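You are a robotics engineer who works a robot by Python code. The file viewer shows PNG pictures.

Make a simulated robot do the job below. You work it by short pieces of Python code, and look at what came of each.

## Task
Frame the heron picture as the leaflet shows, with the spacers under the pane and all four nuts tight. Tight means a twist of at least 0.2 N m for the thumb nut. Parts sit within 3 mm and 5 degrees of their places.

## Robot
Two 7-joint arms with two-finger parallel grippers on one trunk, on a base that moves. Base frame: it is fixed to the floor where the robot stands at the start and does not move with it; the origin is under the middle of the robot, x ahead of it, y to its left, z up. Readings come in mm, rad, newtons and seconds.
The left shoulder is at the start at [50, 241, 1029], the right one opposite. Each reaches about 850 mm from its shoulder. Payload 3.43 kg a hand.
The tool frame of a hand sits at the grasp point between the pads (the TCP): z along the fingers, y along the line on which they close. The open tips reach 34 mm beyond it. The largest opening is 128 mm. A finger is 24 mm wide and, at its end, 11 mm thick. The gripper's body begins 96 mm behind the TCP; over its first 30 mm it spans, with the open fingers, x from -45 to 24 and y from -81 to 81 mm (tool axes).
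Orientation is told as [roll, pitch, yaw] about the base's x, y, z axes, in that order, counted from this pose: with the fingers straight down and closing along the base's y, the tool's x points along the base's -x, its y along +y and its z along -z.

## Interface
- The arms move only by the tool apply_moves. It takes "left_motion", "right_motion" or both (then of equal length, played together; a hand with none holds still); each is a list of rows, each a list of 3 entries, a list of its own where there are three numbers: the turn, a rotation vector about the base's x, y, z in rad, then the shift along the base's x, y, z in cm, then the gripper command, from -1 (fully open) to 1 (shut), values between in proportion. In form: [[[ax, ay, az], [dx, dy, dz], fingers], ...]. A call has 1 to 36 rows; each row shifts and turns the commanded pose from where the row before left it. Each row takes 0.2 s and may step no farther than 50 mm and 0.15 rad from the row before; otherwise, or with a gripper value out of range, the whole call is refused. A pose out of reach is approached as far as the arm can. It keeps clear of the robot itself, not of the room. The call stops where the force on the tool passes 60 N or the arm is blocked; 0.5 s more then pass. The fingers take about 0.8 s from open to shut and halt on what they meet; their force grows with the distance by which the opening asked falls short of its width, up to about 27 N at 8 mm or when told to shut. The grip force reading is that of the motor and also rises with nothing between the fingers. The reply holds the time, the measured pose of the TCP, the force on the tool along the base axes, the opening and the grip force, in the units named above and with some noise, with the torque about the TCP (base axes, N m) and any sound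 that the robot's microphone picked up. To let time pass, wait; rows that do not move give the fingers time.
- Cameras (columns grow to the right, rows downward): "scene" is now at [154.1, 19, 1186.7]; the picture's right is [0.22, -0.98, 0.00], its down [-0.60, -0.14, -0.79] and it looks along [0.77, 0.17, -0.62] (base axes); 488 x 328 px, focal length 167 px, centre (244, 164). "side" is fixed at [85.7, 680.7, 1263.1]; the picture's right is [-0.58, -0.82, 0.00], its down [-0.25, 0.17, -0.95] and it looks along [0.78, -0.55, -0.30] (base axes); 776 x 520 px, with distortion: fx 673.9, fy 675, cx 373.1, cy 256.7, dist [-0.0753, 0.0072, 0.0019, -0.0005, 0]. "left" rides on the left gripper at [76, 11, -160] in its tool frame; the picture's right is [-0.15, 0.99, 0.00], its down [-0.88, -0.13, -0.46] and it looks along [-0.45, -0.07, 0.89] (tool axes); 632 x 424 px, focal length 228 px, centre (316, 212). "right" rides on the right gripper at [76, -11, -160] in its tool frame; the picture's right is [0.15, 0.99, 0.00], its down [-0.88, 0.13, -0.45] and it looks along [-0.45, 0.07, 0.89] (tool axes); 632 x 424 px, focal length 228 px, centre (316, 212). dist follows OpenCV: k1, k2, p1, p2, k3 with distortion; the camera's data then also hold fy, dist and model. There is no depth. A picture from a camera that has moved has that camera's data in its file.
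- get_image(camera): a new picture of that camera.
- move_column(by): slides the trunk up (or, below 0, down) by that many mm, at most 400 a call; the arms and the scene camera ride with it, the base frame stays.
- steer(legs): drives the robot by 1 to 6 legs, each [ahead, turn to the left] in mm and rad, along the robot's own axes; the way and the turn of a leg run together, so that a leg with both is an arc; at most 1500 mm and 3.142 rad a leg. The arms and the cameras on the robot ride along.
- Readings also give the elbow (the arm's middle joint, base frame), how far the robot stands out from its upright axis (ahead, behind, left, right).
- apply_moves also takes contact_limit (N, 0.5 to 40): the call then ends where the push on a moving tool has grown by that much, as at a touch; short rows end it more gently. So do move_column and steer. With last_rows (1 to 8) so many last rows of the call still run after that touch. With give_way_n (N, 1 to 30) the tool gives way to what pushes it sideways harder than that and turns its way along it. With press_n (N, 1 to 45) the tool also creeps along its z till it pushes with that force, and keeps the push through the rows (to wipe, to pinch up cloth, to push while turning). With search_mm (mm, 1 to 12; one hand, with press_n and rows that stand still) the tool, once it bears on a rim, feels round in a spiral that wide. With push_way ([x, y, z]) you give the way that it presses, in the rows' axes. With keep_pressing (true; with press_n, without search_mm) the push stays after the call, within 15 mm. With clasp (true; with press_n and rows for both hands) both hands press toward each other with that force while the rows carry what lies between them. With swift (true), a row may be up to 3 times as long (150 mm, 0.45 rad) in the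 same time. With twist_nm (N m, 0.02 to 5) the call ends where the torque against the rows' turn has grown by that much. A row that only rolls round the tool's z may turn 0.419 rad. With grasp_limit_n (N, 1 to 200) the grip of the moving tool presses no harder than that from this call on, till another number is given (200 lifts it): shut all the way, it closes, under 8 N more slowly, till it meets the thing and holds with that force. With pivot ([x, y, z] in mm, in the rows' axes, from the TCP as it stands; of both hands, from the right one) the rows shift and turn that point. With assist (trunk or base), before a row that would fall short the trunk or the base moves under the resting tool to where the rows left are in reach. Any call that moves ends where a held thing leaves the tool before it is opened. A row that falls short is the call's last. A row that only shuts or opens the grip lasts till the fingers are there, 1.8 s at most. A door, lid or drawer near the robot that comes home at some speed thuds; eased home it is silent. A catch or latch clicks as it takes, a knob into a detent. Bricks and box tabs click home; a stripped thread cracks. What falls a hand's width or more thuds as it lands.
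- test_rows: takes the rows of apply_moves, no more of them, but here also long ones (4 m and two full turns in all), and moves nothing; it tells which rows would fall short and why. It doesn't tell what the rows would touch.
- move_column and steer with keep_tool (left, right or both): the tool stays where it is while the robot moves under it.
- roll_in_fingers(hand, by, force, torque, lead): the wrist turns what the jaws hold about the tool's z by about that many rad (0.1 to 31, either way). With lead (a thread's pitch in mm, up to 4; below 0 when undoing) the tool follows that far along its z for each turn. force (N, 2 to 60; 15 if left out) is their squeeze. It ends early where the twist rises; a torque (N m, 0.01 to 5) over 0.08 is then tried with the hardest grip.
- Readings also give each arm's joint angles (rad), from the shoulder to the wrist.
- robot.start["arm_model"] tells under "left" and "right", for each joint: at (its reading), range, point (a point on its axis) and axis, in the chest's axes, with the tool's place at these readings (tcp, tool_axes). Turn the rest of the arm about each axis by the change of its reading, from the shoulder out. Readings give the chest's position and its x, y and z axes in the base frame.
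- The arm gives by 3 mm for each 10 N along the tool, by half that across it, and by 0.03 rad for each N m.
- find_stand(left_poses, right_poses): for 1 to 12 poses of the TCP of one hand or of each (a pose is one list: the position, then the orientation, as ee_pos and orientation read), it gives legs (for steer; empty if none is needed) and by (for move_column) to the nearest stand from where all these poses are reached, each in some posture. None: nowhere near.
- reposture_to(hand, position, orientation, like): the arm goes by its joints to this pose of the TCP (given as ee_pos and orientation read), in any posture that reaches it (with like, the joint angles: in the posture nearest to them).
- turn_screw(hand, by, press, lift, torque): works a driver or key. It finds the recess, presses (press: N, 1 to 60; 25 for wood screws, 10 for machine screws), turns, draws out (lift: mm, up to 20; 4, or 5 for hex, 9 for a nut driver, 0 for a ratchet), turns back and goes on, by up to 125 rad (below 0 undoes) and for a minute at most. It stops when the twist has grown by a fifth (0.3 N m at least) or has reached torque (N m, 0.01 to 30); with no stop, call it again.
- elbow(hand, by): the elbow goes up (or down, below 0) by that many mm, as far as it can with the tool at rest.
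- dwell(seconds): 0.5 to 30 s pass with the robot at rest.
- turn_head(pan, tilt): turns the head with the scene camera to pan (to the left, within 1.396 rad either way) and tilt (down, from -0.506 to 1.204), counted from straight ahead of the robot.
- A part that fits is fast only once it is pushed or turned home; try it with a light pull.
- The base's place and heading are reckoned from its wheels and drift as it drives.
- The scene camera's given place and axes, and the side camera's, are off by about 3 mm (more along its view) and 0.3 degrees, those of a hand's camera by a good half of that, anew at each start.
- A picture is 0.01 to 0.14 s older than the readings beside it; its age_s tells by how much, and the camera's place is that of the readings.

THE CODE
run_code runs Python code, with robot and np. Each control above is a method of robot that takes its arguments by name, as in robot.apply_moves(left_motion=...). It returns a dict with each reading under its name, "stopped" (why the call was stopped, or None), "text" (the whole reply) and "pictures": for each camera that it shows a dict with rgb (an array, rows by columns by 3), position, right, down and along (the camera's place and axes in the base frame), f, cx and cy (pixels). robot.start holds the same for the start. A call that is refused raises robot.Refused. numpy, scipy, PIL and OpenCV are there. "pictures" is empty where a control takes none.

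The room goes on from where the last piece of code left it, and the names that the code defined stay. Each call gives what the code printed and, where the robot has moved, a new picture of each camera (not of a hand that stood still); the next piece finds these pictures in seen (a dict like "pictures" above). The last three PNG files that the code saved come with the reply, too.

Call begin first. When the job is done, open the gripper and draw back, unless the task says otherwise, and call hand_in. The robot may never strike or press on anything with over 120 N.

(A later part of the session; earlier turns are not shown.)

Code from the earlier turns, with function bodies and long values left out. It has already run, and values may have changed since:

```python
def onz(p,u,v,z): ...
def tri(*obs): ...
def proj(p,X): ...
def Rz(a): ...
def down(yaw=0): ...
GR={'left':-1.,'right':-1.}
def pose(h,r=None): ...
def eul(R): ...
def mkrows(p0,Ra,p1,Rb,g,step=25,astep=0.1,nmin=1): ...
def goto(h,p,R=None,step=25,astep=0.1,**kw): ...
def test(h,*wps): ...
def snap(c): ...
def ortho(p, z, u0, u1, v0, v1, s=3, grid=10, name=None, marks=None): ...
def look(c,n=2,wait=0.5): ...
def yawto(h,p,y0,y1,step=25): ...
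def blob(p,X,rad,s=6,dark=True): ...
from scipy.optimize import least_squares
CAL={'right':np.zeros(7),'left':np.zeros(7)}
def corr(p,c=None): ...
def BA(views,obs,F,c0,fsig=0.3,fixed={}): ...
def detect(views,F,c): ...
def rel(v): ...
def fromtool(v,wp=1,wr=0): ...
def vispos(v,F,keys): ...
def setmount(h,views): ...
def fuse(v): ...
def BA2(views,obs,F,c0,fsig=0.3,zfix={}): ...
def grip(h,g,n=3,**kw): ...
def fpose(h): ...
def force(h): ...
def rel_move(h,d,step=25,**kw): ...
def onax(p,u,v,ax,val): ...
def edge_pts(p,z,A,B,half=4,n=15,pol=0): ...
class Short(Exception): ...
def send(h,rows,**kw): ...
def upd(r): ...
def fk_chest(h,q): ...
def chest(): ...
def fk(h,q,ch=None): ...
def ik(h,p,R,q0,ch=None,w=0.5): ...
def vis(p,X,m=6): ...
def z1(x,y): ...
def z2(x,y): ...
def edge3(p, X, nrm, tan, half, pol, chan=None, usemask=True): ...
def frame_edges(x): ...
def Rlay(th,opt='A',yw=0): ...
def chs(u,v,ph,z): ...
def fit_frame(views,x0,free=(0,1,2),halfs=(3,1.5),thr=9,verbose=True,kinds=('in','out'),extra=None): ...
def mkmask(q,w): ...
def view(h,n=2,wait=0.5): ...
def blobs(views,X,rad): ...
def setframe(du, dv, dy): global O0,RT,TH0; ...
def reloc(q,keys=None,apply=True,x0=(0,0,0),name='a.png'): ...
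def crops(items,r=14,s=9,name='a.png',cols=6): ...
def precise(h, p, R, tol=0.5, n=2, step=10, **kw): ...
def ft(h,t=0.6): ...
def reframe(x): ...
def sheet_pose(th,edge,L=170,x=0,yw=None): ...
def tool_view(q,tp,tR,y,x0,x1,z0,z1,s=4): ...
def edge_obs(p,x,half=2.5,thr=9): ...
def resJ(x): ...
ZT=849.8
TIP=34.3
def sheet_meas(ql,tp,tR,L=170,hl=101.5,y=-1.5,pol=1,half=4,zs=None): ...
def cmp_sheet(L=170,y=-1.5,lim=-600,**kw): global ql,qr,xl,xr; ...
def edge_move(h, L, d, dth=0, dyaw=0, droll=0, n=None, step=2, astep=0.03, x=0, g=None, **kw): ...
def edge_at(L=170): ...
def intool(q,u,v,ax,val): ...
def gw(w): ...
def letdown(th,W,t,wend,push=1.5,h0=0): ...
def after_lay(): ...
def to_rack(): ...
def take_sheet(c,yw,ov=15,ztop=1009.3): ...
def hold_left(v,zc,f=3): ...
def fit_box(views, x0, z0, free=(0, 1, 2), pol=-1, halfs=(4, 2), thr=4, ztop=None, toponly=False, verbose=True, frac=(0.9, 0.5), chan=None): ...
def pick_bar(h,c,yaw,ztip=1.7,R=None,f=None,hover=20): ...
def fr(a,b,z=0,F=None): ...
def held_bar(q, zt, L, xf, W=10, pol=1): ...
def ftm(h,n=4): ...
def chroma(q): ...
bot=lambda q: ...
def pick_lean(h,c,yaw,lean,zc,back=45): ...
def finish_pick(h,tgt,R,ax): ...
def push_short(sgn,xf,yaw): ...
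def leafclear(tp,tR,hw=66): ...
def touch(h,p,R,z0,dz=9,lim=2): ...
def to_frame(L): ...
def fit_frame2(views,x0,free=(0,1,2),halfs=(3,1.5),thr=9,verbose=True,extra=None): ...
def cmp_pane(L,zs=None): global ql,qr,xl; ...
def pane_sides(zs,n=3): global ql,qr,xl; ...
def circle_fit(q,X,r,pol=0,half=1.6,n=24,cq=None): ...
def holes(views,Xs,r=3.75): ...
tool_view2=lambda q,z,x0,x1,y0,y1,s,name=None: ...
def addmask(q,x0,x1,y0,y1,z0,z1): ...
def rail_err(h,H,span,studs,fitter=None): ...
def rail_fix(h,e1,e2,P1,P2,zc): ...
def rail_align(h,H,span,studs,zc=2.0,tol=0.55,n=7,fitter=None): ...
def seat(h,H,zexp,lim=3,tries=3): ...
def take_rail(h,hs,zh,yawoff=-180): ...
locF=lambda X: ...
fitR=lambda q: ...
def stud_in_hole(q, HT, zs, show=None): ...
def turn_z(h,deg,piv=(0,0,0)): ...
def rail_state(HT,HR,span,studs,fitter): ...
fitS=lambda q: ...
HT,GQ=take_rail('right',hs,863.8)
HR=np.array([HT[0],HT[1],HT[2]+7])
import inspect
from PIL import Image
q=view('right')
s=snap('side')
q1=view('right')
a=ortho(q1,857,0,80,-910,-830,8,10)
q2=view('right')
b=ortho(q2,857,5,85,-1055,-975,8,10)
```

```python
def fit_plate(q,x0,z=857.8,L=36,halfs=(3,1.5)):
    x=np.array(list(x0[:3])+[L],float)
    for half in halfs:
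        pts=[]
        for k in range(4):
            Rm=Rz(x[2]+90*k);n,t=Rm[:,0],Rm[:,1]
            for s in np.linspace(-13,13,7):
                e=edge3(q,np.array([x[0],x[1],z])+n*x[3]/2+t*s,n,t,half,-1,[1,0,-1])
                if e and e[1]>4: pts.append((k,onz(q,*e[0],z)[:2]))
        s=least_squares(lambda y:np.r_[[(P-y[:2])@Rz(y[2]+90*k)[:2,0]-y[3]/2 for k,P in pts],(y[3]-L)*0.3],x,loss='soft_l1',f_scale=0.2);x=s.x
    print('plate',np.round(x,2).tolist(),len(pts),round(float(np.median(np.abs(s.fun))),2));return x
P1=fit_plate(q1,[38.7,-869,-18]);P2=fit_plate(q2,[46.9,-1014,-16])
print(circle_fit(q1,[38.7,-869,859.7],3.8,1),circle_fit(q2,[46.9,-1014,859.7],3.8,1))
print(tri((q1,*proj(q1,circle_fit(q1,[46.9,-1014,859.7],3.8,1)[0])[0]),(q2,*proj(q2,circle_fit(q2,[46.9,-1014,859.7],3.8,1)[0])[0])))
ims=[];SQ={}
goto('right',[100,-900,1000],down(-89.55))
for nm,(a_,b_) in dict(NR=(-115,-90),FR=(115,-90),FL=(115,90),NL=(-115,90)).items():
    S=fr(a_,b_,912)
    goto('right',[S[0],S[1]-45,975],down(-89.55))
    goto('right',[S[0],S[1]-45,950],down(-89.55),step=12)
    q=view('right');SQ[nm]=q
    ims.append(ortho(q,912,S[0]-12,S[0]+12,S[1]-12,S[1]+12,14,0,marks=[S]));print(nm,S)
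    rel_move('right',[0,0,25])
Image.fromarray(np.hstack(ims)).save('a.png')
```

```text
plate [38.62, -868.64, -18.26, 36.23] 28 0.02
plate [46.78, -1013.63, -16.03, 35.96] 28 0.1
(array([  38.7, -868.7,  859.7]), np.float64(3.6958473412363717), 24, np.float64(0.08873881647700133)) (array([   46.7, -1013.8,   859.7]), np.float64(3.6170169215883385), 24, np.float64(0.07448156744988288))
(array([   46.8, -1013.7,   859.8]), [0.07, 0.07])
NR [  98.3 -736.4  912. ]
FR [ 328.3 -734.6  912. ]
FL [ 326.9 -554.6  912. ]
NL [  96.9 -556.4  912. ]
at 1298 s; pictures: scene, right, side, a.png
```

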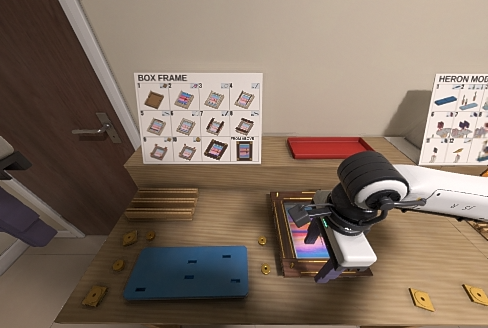

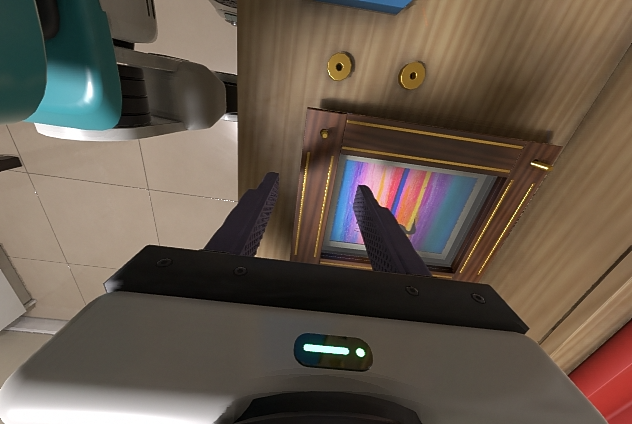

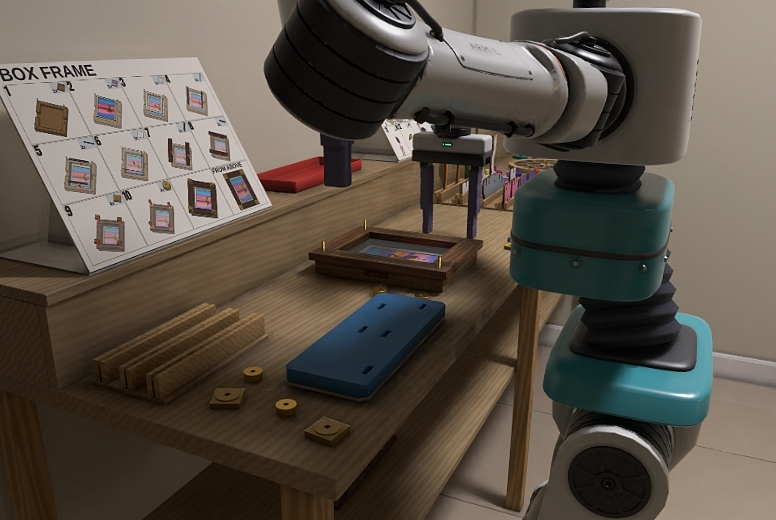

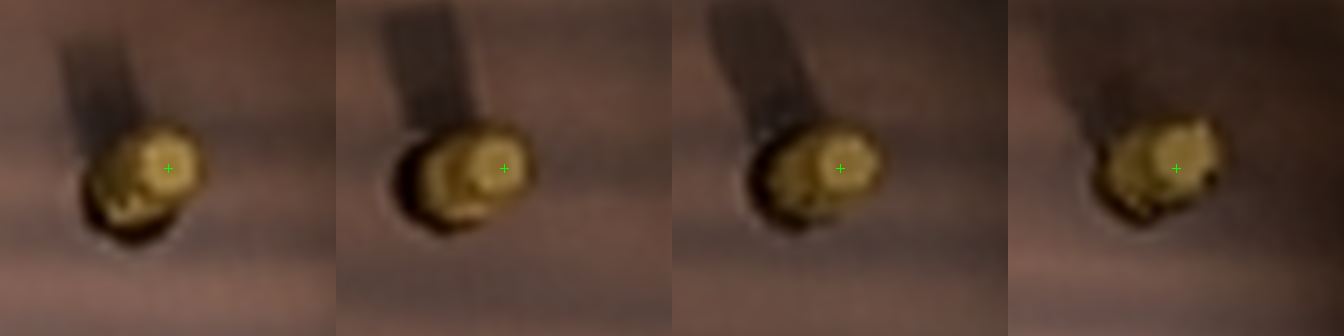

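```python
def stud_fit(q,S,z=912):
    w=dict(q);g=q['rgb'].astype(np.float32)[...,1];w['_g']=np.dstack([g,g,g])
    X,r,n,m=circle_fit(q,[S[0],S[1],z],2.05,-1,half=1.3,cq=w)
    print('stud',np.round(X,2).tolist(),round(r,2),n,round(m,2));return X
STUD={nm:stud_fit(SQ[nm],fr(a_,b_,912)+[0.4,0,0]) for nm,(a_,b_) in dict(NR=(-115,-90),FR=(115,-90),FL=(115,90),NL=(-115,90)).items()}
def pick_small(h,c,yaw,wopen,ztip=ZT+1.5,lift=40):
    R=down(yaw);grip(h,gw(wopen),2)
    goto(h,[c[0],c[1],ztip+TIP+40],R,step=20)
    precise(h,np.array([c[0],c[1],ztip+TIP+14]),R,step=10,n=2)
    p=fpose(h)[0]
    r=send(h,mkrows(p,R,[c[0],c[1],ztip+TIP],R,GR[h],2.0),contact_limit=4)
    p=fpose(h)[0];print('at',p,'tip',round(p[2]-TIP,1),r['stopped'])
    if r['stopped'] and p[2]-TIP>ztip+2: raise Short()
    grip(h,1,2);print('grip',ft(h))
    rel_move(h,[0,0,lift],step=8);print('lifted',ft(h))
    return p
goto('right',[60,-868,980],down(-108.26))
pp=pick_small('right',P1,-90+P1[2],52)
q=view('right');tool_view2(q,pp[2]-859.7,-30,30,-30,30,12,'a.png')
```

```text
stud [98.56, -736.39, 912.0] 1.95 24 0.03
stud [328.53, -734.07, 912.0] 1.91 24 0.05
stud [327.23, -555.07, 912.0] 1.93 24 0.07
stud [97.78, -557.03, 912.0] 2.12 24 0.06
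at [  38.8 -868.7  886.3] tip 852.0 None
grip ([-0.1, -0.14, 0.03], [-0.03, 0.04, -0.02], 35.2, 26.9)
lifted ([0.15, 0.24, -0.05], [-0.03, -0.02, 0.03], 35.2, 27.0)
at 1312 s; pictures: scene, right, side, a.png
```

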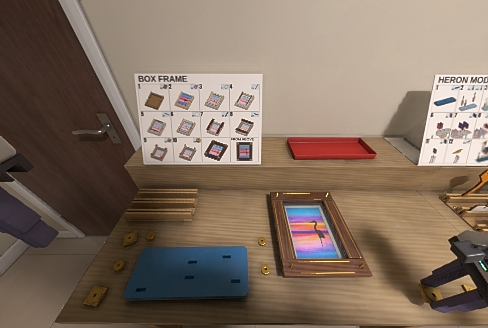

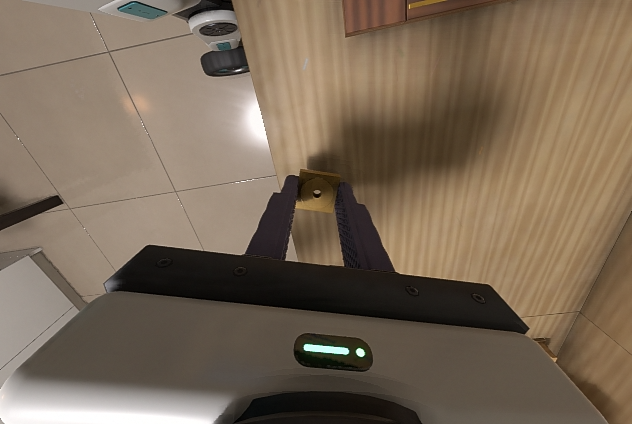

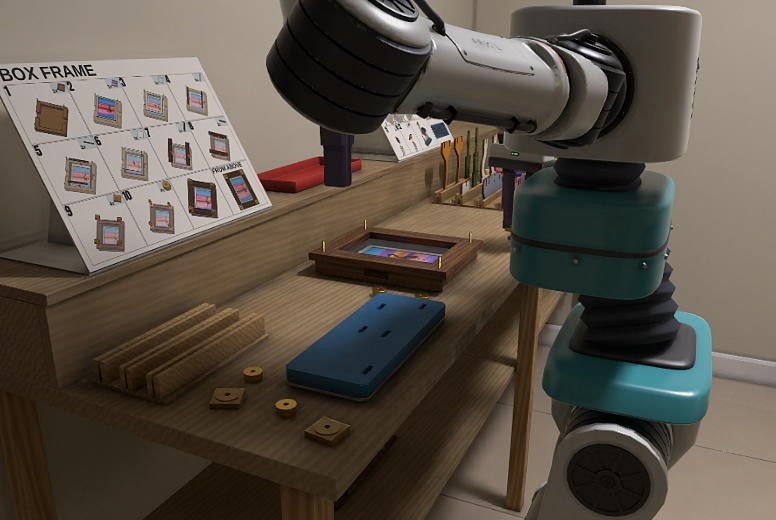

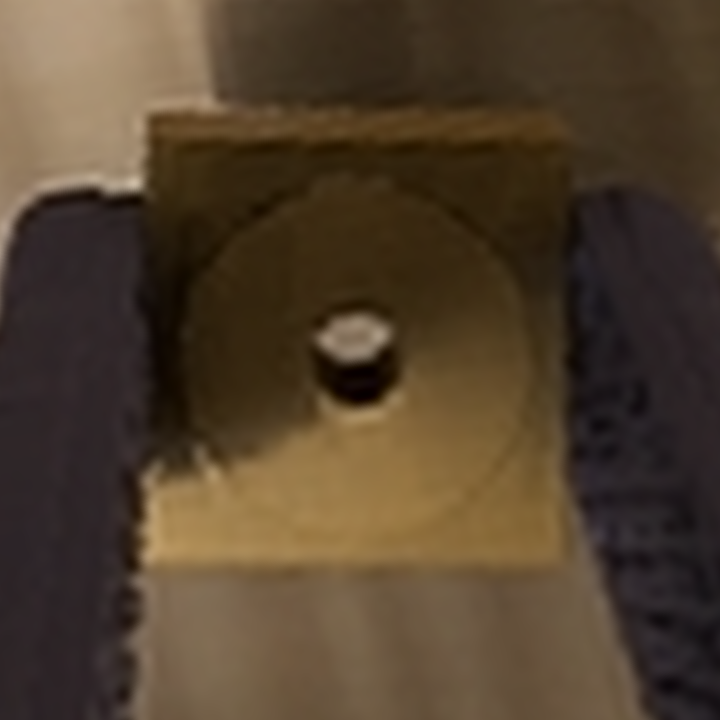

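```python
def over_stud(nm,H,yaw=-89.55,h='right',gap=2.0):
    # H: tool coords of the hole's centre on the underside
    S=STUD[nm];R=down(yaw);ex=R[:,0]
    goto(h,np.r_[(S-ex*40)[:2],max(975,pose(h)[0][2])],R,step=25)
    goto(h,np.r_[(S-ex*40)[:2],912+H[2]+6],R,step=12)
    X=np.mean([stud_fit(view(h),S) for i in range(2)],0)
    if np.linalg.norm(X-S)>2.5: raise Short()
    STUD[nm]=0.6*X+0.4*S;S=STUD[nm]
    goto(h,S-R@H+[0,0,6],R,step=12)
    p,Ra=precise(h,S-R@H+[0,0,gap],R,tol=0.4,n=3,step=4)
    print('err',np.round(p+Ra@H-S,2),eul(Ra));return p,Ra
HP=np.array([0.1,-0.25,pp[2]-ZT])
rel_move('right',[0,0,55])
over_stud('FL',HP)
r=rel_move('right',[0,0,-8],step=0.7,contact_limit=2.5)
p,R,q=fpose('right');print(p+R@HP,r['stopped'],ft('right'))
q=view('right');tool_view2(q,HP[2]-9.9,-30,30,-30,30,12,'a.png')
```

```text
stud [327.28, -554.24, 912.0] 1.86 24 0.02
stud [327.33, -554.27, 912.0] 1.92 24 0.07
err [ 0.4 -0.6  0.8] [ -0.3  -0.  -89.6]
[ 326.8 -555.4  909.7] stopped in row 8 (right hand): the force on the tool changed by as much as was asked; the commanded pose now lies on the row's line, as far along as the tool got ([0.1, 2.32, -0.25], [0.09, 0.01, 0.04], 35.2, 27.0)
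at 1328 s; pictures: scene, right, side, a.png
```

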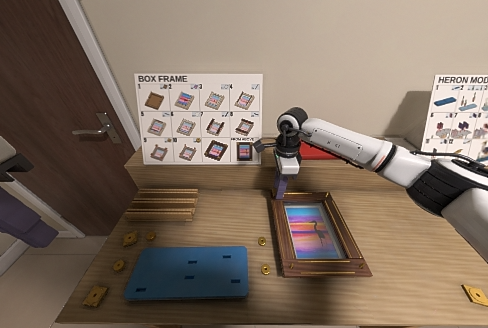

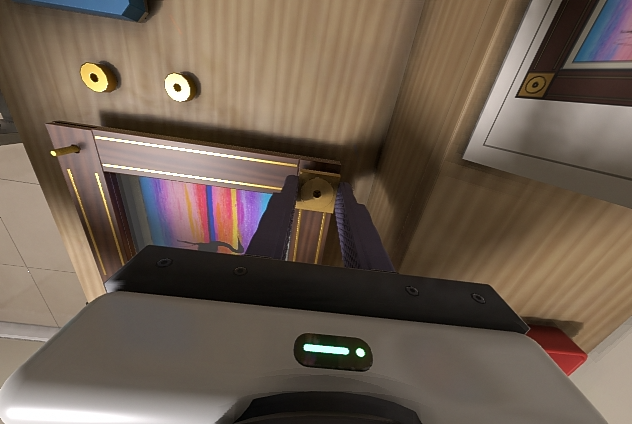

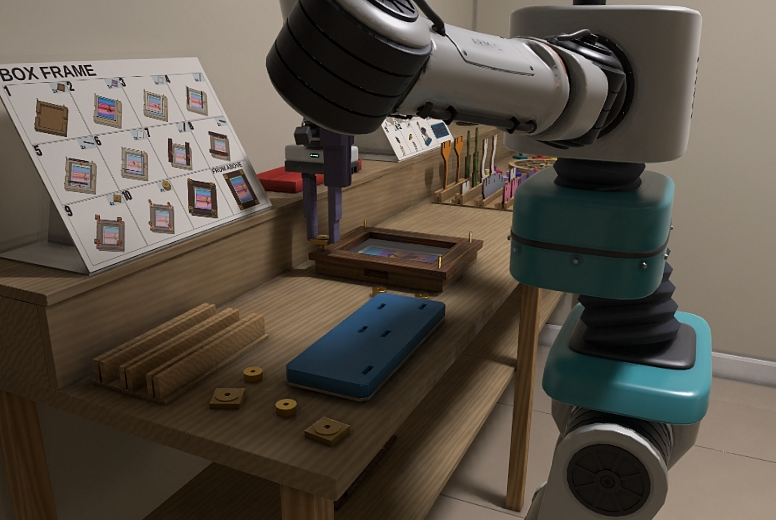

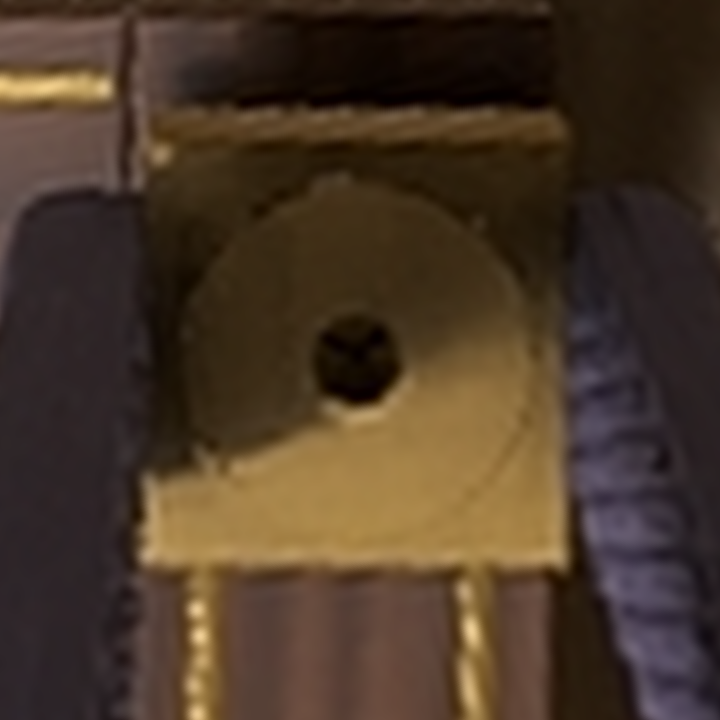

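```python
def slide_down(h,H,zexp,lim=2.5,n=6,step=1.0):
    for i in range(n):
        F=np.array(ft(h)[0]);p,R,_=fpose(h);X=p+R@H
        print(np.round(X,1),F)
        if X[2]<zexp+1.0 and i>0: return True
        f=np.linalg.norm(F[:2]);d=F[:2]/f*(0.5+0.15*f) if f>0.8 else np.zeros(2)
        if f>0.8: rel_move(h,[d[0],d[1],0],step=2)
        r=rel_move(h,[0,0,zexp-1.5-X[2]],step=step,contact_limit=lim)
    return False
ok=slide_down('right',HP,892.3)
q=view('right');tool_view2(q,HP[2]-9.9,-30,30,-30,30,12,'a.png');print(eul(q['tR']))
```

```text
[ 326.9 -555.4  909.7] [ 0.4  2.6 -0. ]
[ 327.5 -553.5  892.4] [0.2 0.1 0.2]
[ -0.3  -0.  -89.6]
at 1335 s; pictures: scene, right, side, a.png
```

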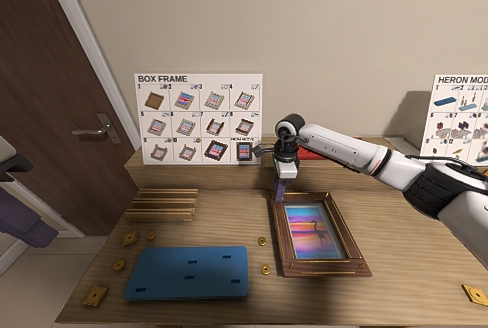

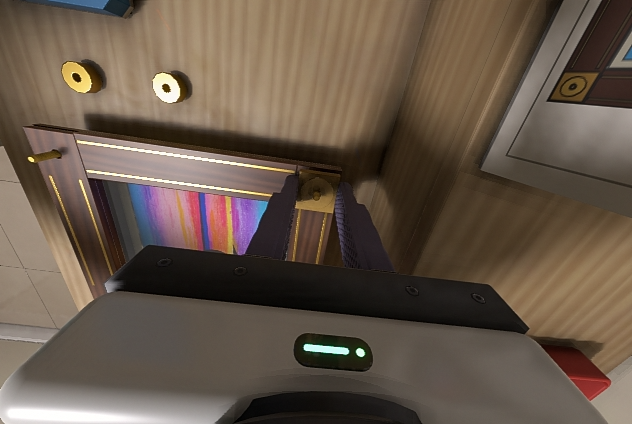

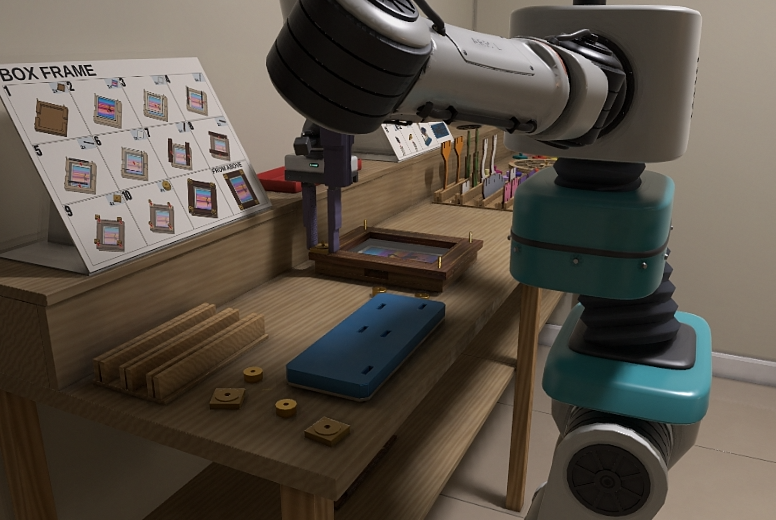

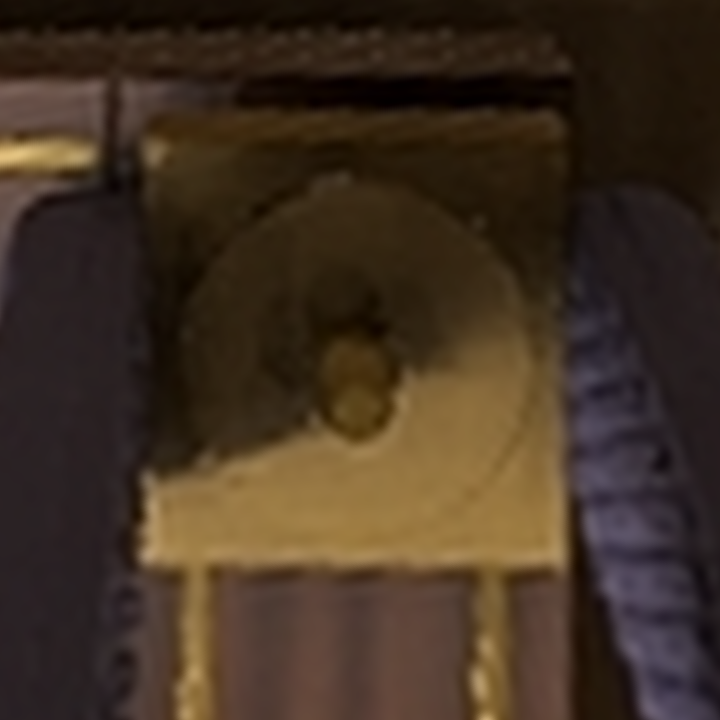

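```python
def release_check(nm,w=48,h='right',z=900.3):
    grip(h,gw(w),3);rel_move(h,[0,0,30],step=8)
    S=STUD[nm];goto(h,[S[0],S[1]-45,960],down(-89.55),step=15)
    q=view(h);fit_plate(q,[S[0],S[1],0.45],z)
    im=ortho(q,z,S[0]-30,S[0]+30,S[1]-30,S[1]+30,10,10);rel_move(h,[0,0,20]);return im
a=release_check('FL')
goto('right',[150,-900,985],down(-100))
goto('right',[52,-1040,950],down(-106))
q=view('right');P2=fit_plate(q,P2)
pp=pick_small('right',P2,-90+P2[2],52)
q=view('right');b=tool_view2(q,pp[2]-859.7,-30,30,-30,30,10)
Image.fromarray(np.hstack([a,b])).save('a.png')
```

```text
plate [327.67, -554.33, 0.13, 36.32] 28 0.03
plate [47.04, -1013.7, -16.02, 36.15] 28 0.07
at [   47.5 -1013.5   884.7] tip 850.4 None
grip ([0.2, -0.07, 0.03], [-0.0, -0.01, 0.01], 34.9, 27.5)
lifted ([0.33, -0.2, 0.01], [-0.0, 0.04, -0.01], 34.9, 26.9)
at 1357 s; pictures: scene, right, side, a.png
```

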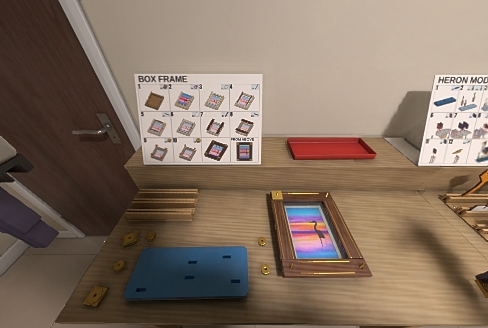

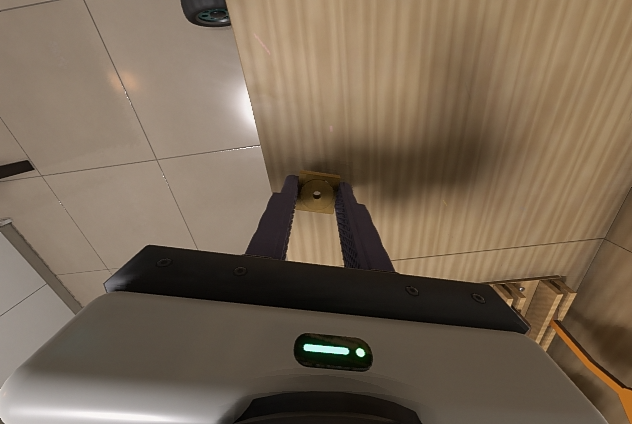

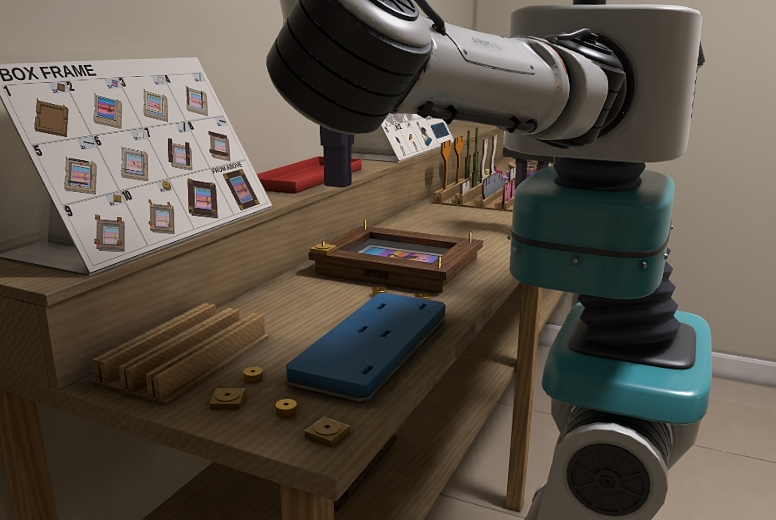

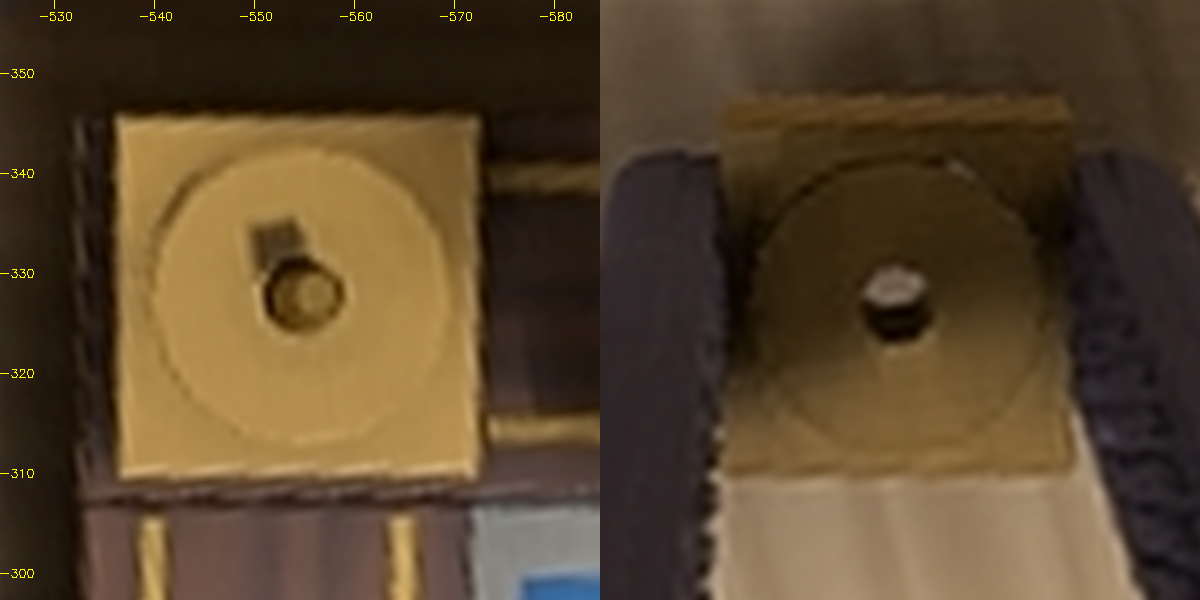

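```python
HP=np.array([-0.5,-0.3,pp[2]-ZT])
rel_move('right',[0,0,55])
def put_plate(nm,HP):
    over_stud(nm,HP)
    r=rel_move('right',[0,0,-8],step=0.7,contact_limit=2.5)
    p,R,q=fpose('right');X=p+R@HP;print(X,bool(r['stopped']))
    if X[2]>910.6: print('not in',ft('right'));return False
    return slide_down('right',HP,892.3)
ok=put_plate('FR',HP)
if ok: Image.fromarray(release_check('FR')).save('a.png')
```

```text
stud [328.22, -734.82, 912.0] 1.98 24 0.07
stud [328.21, -734.74, 912.0] 2.02 24 0.07
err [0.4 0.6 2.2] [  0.3  -0.  -89.7]
[ 329.3 -734.3  904.5] False
[ 329.3 -734.3  904.6] [ 0.3  0.2 -0.1]
[ 329.2 -733.3  892.3] [-0.1  0.3  0.3]
plate [329.43, -733.67, 0.21, 36.19] 28 0.02
at 1383 s; pictures: scene, right, side, a.png
```

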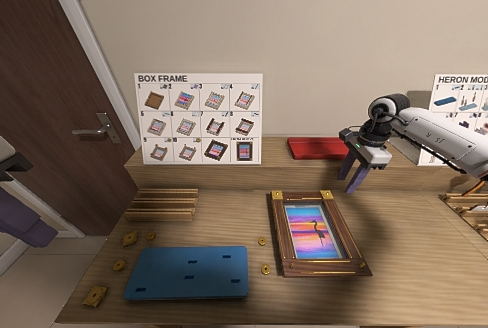

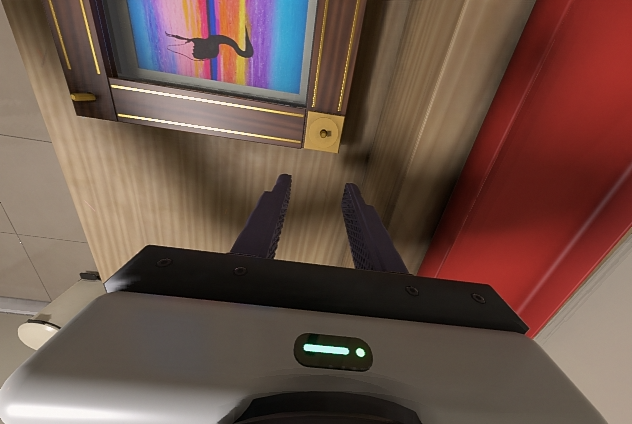

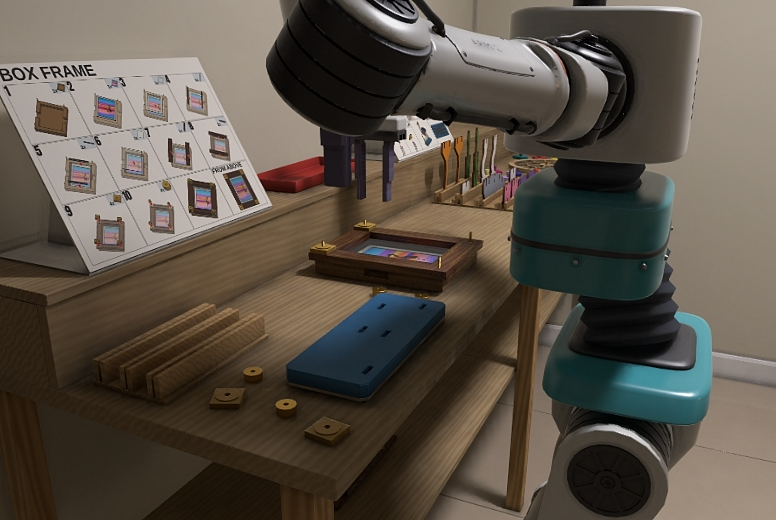

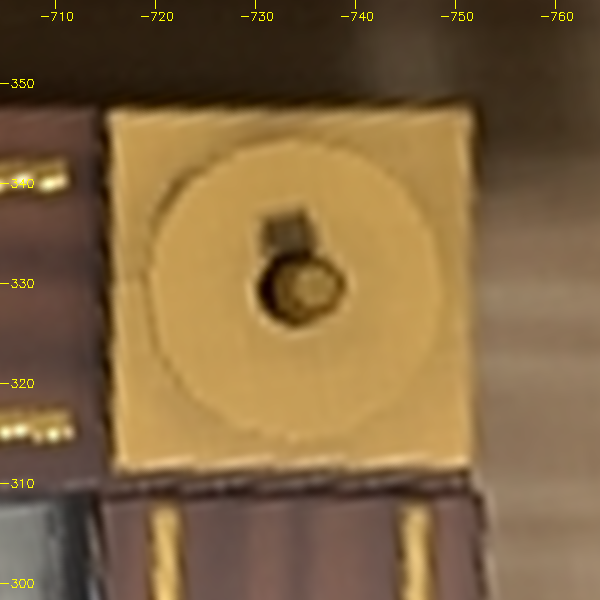

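```python
goto('right',[200,-880,1030],down(-90))
print(CAL.keys(), pose('left')[0], eul(pose('left')[1]))
grip('left',gw(70),2)
yawto('left',[130,-60,1060],0,90)
goto('left',[130,-50,965],down(90),step=20)
ql=view('left')
ortho(ql,858,0,240,-180,-20,5,20,'a.png')
```

```text
dict_keys(['right', 'left']) [  62.1 -131.8 1150.4] [0.2 0.1 0. ]
at 1391 s; pictures: scene, right, left, side, a.png
```

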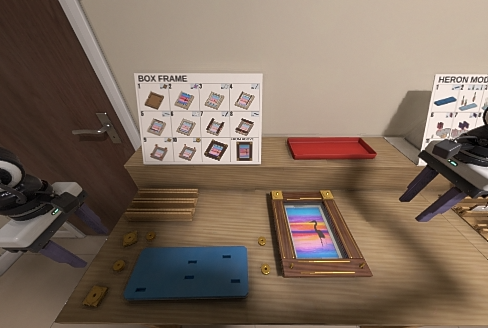

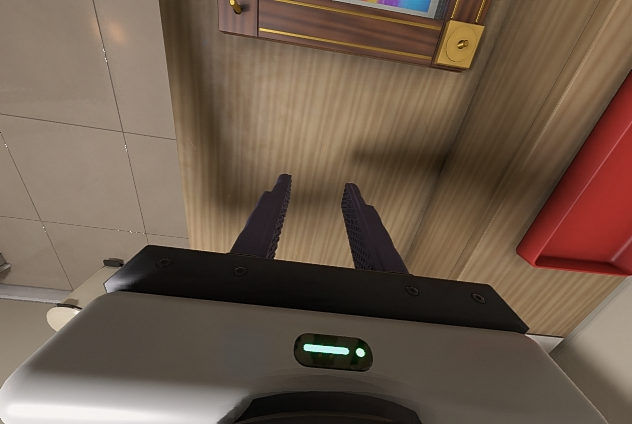

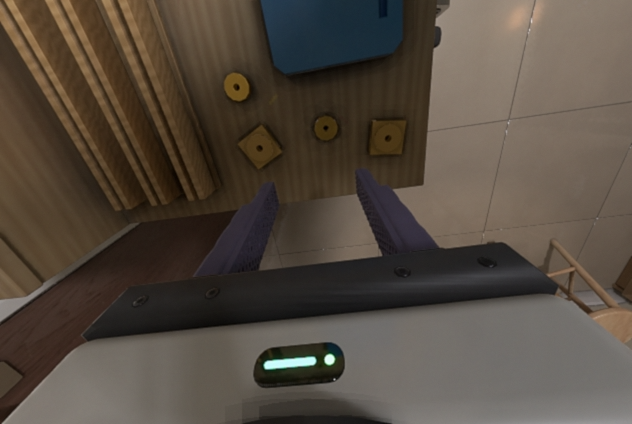

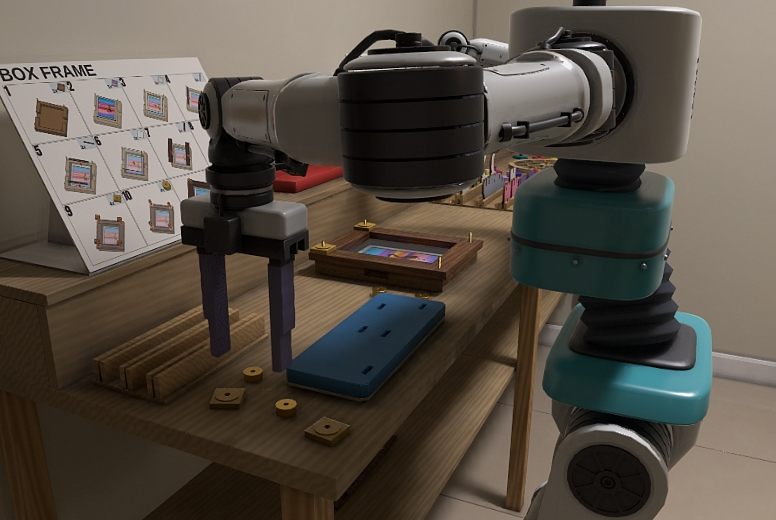

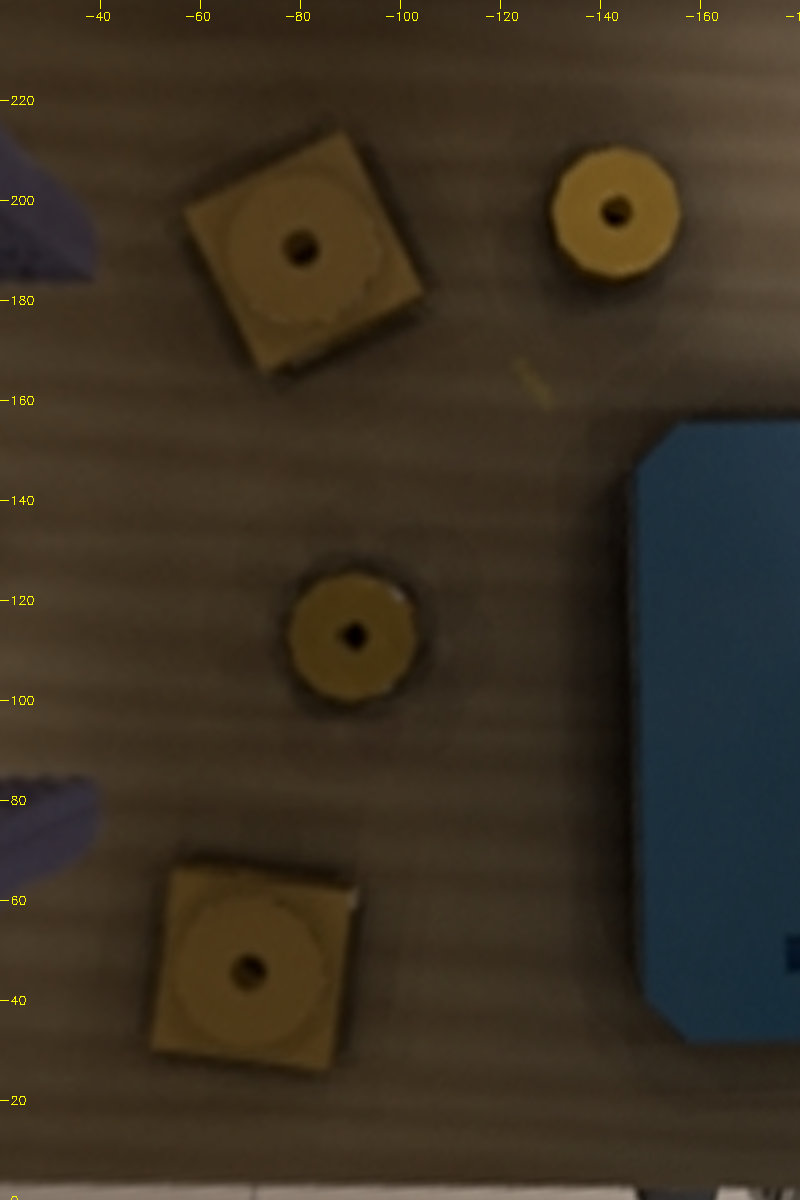

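```python
P3=fit_plate(ql,[190,-80.5,25]);P4=fit_plate(ql,[46,-70,-6])
N3=circle_fit(ql,[197.5,-143.3,859.7],3,1)[0];N4=circle_fit(ql,[113,-90.6,859.7],3,1)[0];print(N3,N4)
test('left',([190,-80,886],down(115)),([265,-470,960],down(90)),([265,-470,886],down(90)),([46,-70,960],down(84)),([46,-70,886],down(84)))
test('right',([265,-405,980],down(-90)),([265,-405,886],down(-90)),([212,-372,886],down(-90)),([103,-495,886],down(-90)))
def put_small(h,c,yaw,zt,wopen):
    R=down(yaw)
    goto(h,[c[0],c[1],max(pose(h)[0][2],965)],R,step=25)
    goto(h,[c[0],c[1],zt+8],R,step=15)
    r=rel_move(h,[0,0,-10],step=0.8,contact_limit=2.5)
    print('down at',fpose(h)[0],'exp',zt,bool(r['stopped']))
    grip(h,gw(wopen),3);rel_move(h,[0,0,30],step=10);rel_move(h,[0,0,50],step=20)
```

```text
plate [189.55, -80.67, 25.55, 36.68] 28 0.17
plate [46.34, -70.3, -7.67, 36.65] 28 0.16
[ 197.1 -143.2  859.7] [112.8 -91.3 859.7]
every row is in reach
every row is in reach
at 1391 s; pictures: scene, side
```

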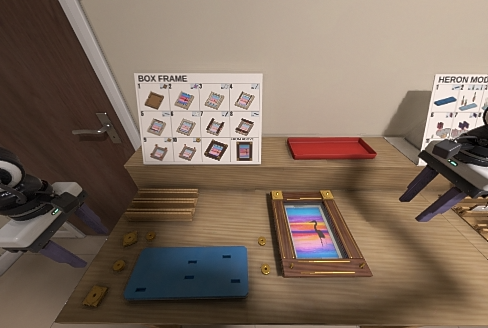

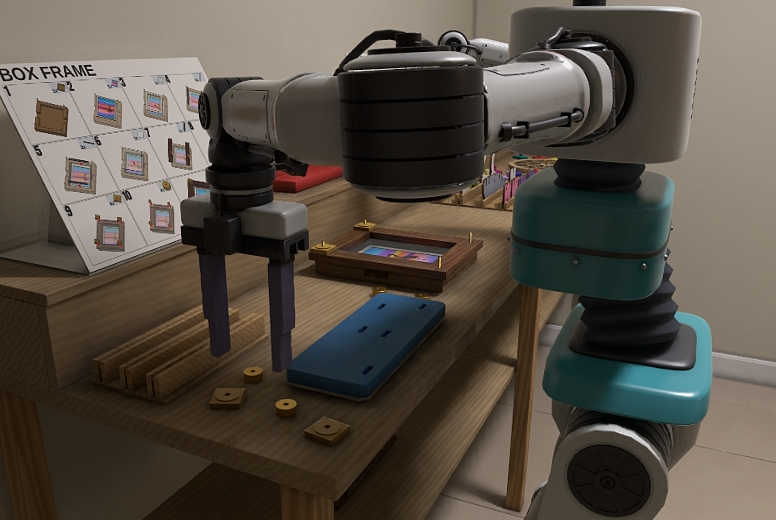

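```python
goto('left',[185,-50,960],down(115.5),step=20)
ql=view('left');P3=fit_plate(ql,P3)
pl=pick_small('left',P3,90+P3[2],50)
q=view('left');tool_view2(q,pl[2]-859.7,-30,30,-30,30,10,'a.png')
```

```text
plate [189.11, -79.29, 26.25, 36.56] 28 0.17
at [187.4 -78.9 884.8] tip 850.5 None
grip ([0.15, 0.2, -0.1], [0.0, -0.01, 0.01], 35.0, 26.9)
lifted ([-0.15, 0.49, -0.39], [0.01, -0.02, 0.02], 35.0, 27.0)
at 1405 s; pictures: scene, left, side, a.png
```

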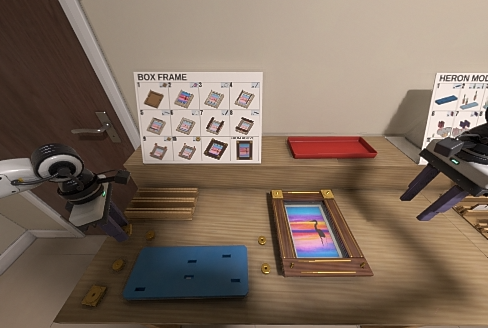

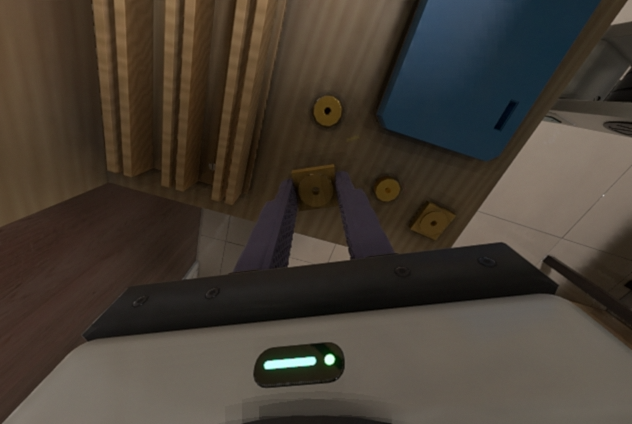

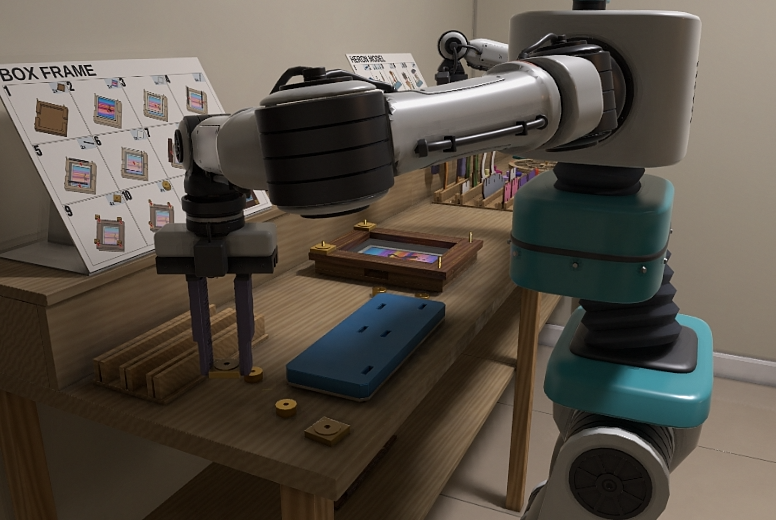

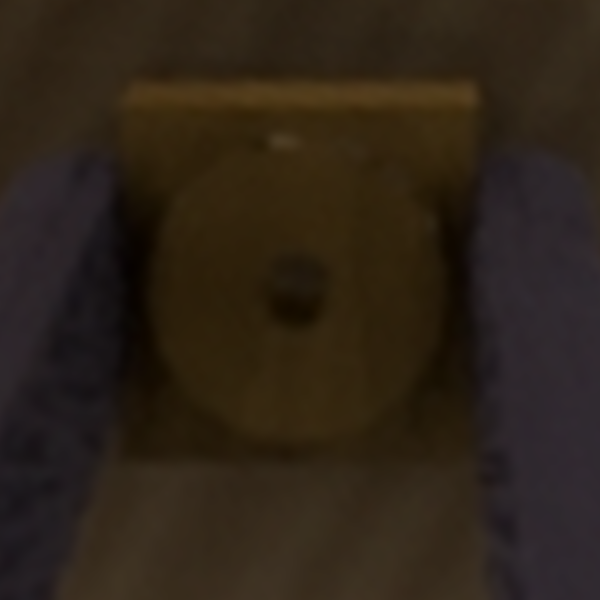

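```python
rel_move('left',[0,0,45])
goto('left',[200,-300,970],down(90))
put_small('left',[262,-465],90,pl[2],48)
goto('left',[190,-250,975],down(85))
goto('left',[75,-50,965],down(83),step=20)
goto('left',[55,-45,945],down(83),step=20)
ql=view('left');P4=fit_plate(ql,P4)
pl=pick_small('left',P4,90+P4[2],50)
q=view('left');tool_view2(q,pl[2]-859.7,-30,30,-30,30,10,'a.png')
```

```text
down at [ 264.5 -466.6  885.5] exp 884.761687463564 True
plate [46.52, -69.65, -6.94, 36.49] 28 0.1
at [ 47.8 -69.9 886. ] tip 851.7 None
grip ([-0.03, -0.24, -0.09], [-0.01, -0.03, 0.04], 35.0, 27.1)
lifted ([0.25, -0.13, -0.04], [-0.01, 0.0, 0.02], 35.0, 26.7)
at 1437 s; pictures: scene, left, side, a.png
```

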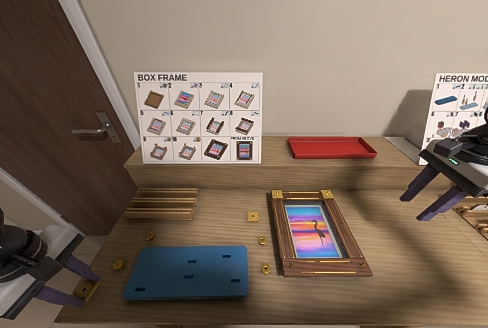

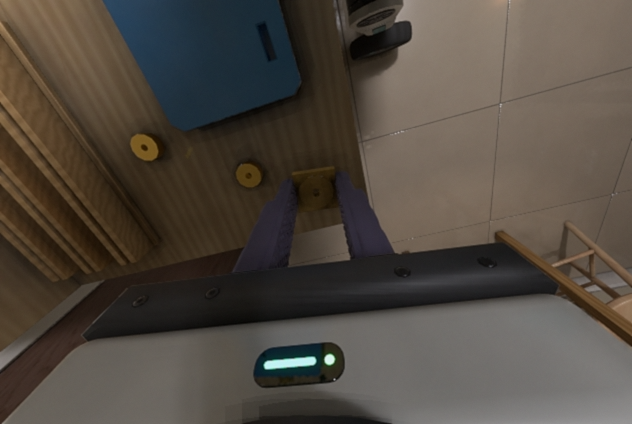

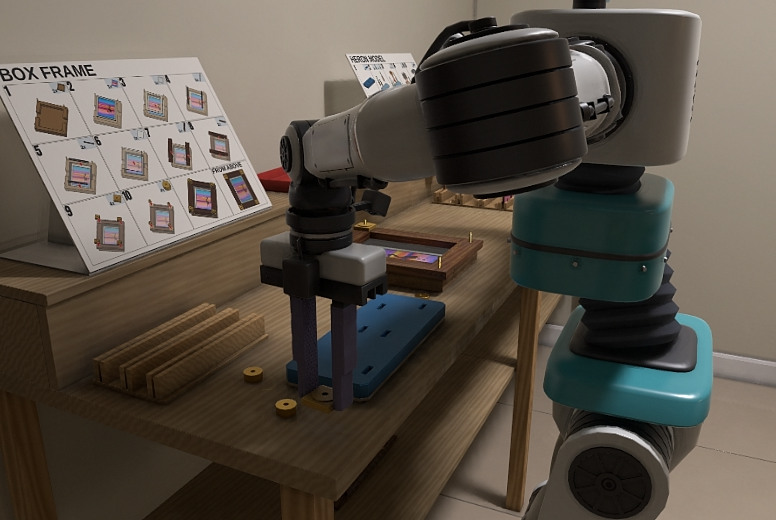

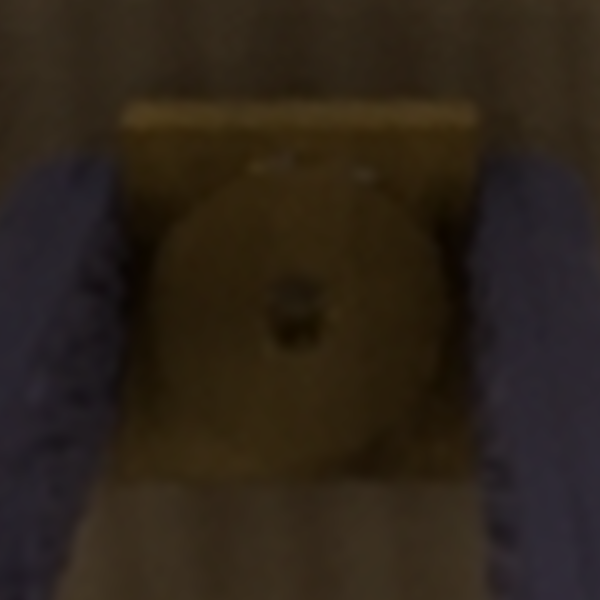

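```python
rel_move('left',[10,0,45])
goto('left',[170,-230,970],down(90))
put_small('left',[262,-395],90,pl[2],48)
goto('left',[170,-150,1000],down(90))
goto('left',[150,-60,1000],down(90))
goto('right',[250,-600,1000],down(-90))
goto('right',[262,-490,970],down(-90))
goto('right',[262,-490,945],down(-90),step=12)
q=view('right');ortho(q,858,150,320,-530,-340,5,20,'a.png')
P3=fit_plate(q,[264,-466,0],halfs=(4,3,1.5));P4=fit_plate(q,[264,-396,0],halfs=(4,3,1.5))
```

```text
down at [ 262.5 -394.2  885.9] exp 886.0218143292249 True
plate [264.92, -466.42, -0.24, 36.08] 28 0.02
plate [263.21, -392.33, 0.16, 36.04] 28 0.04
at 1460 s; pictures: scene, right, left, side, a.png
```

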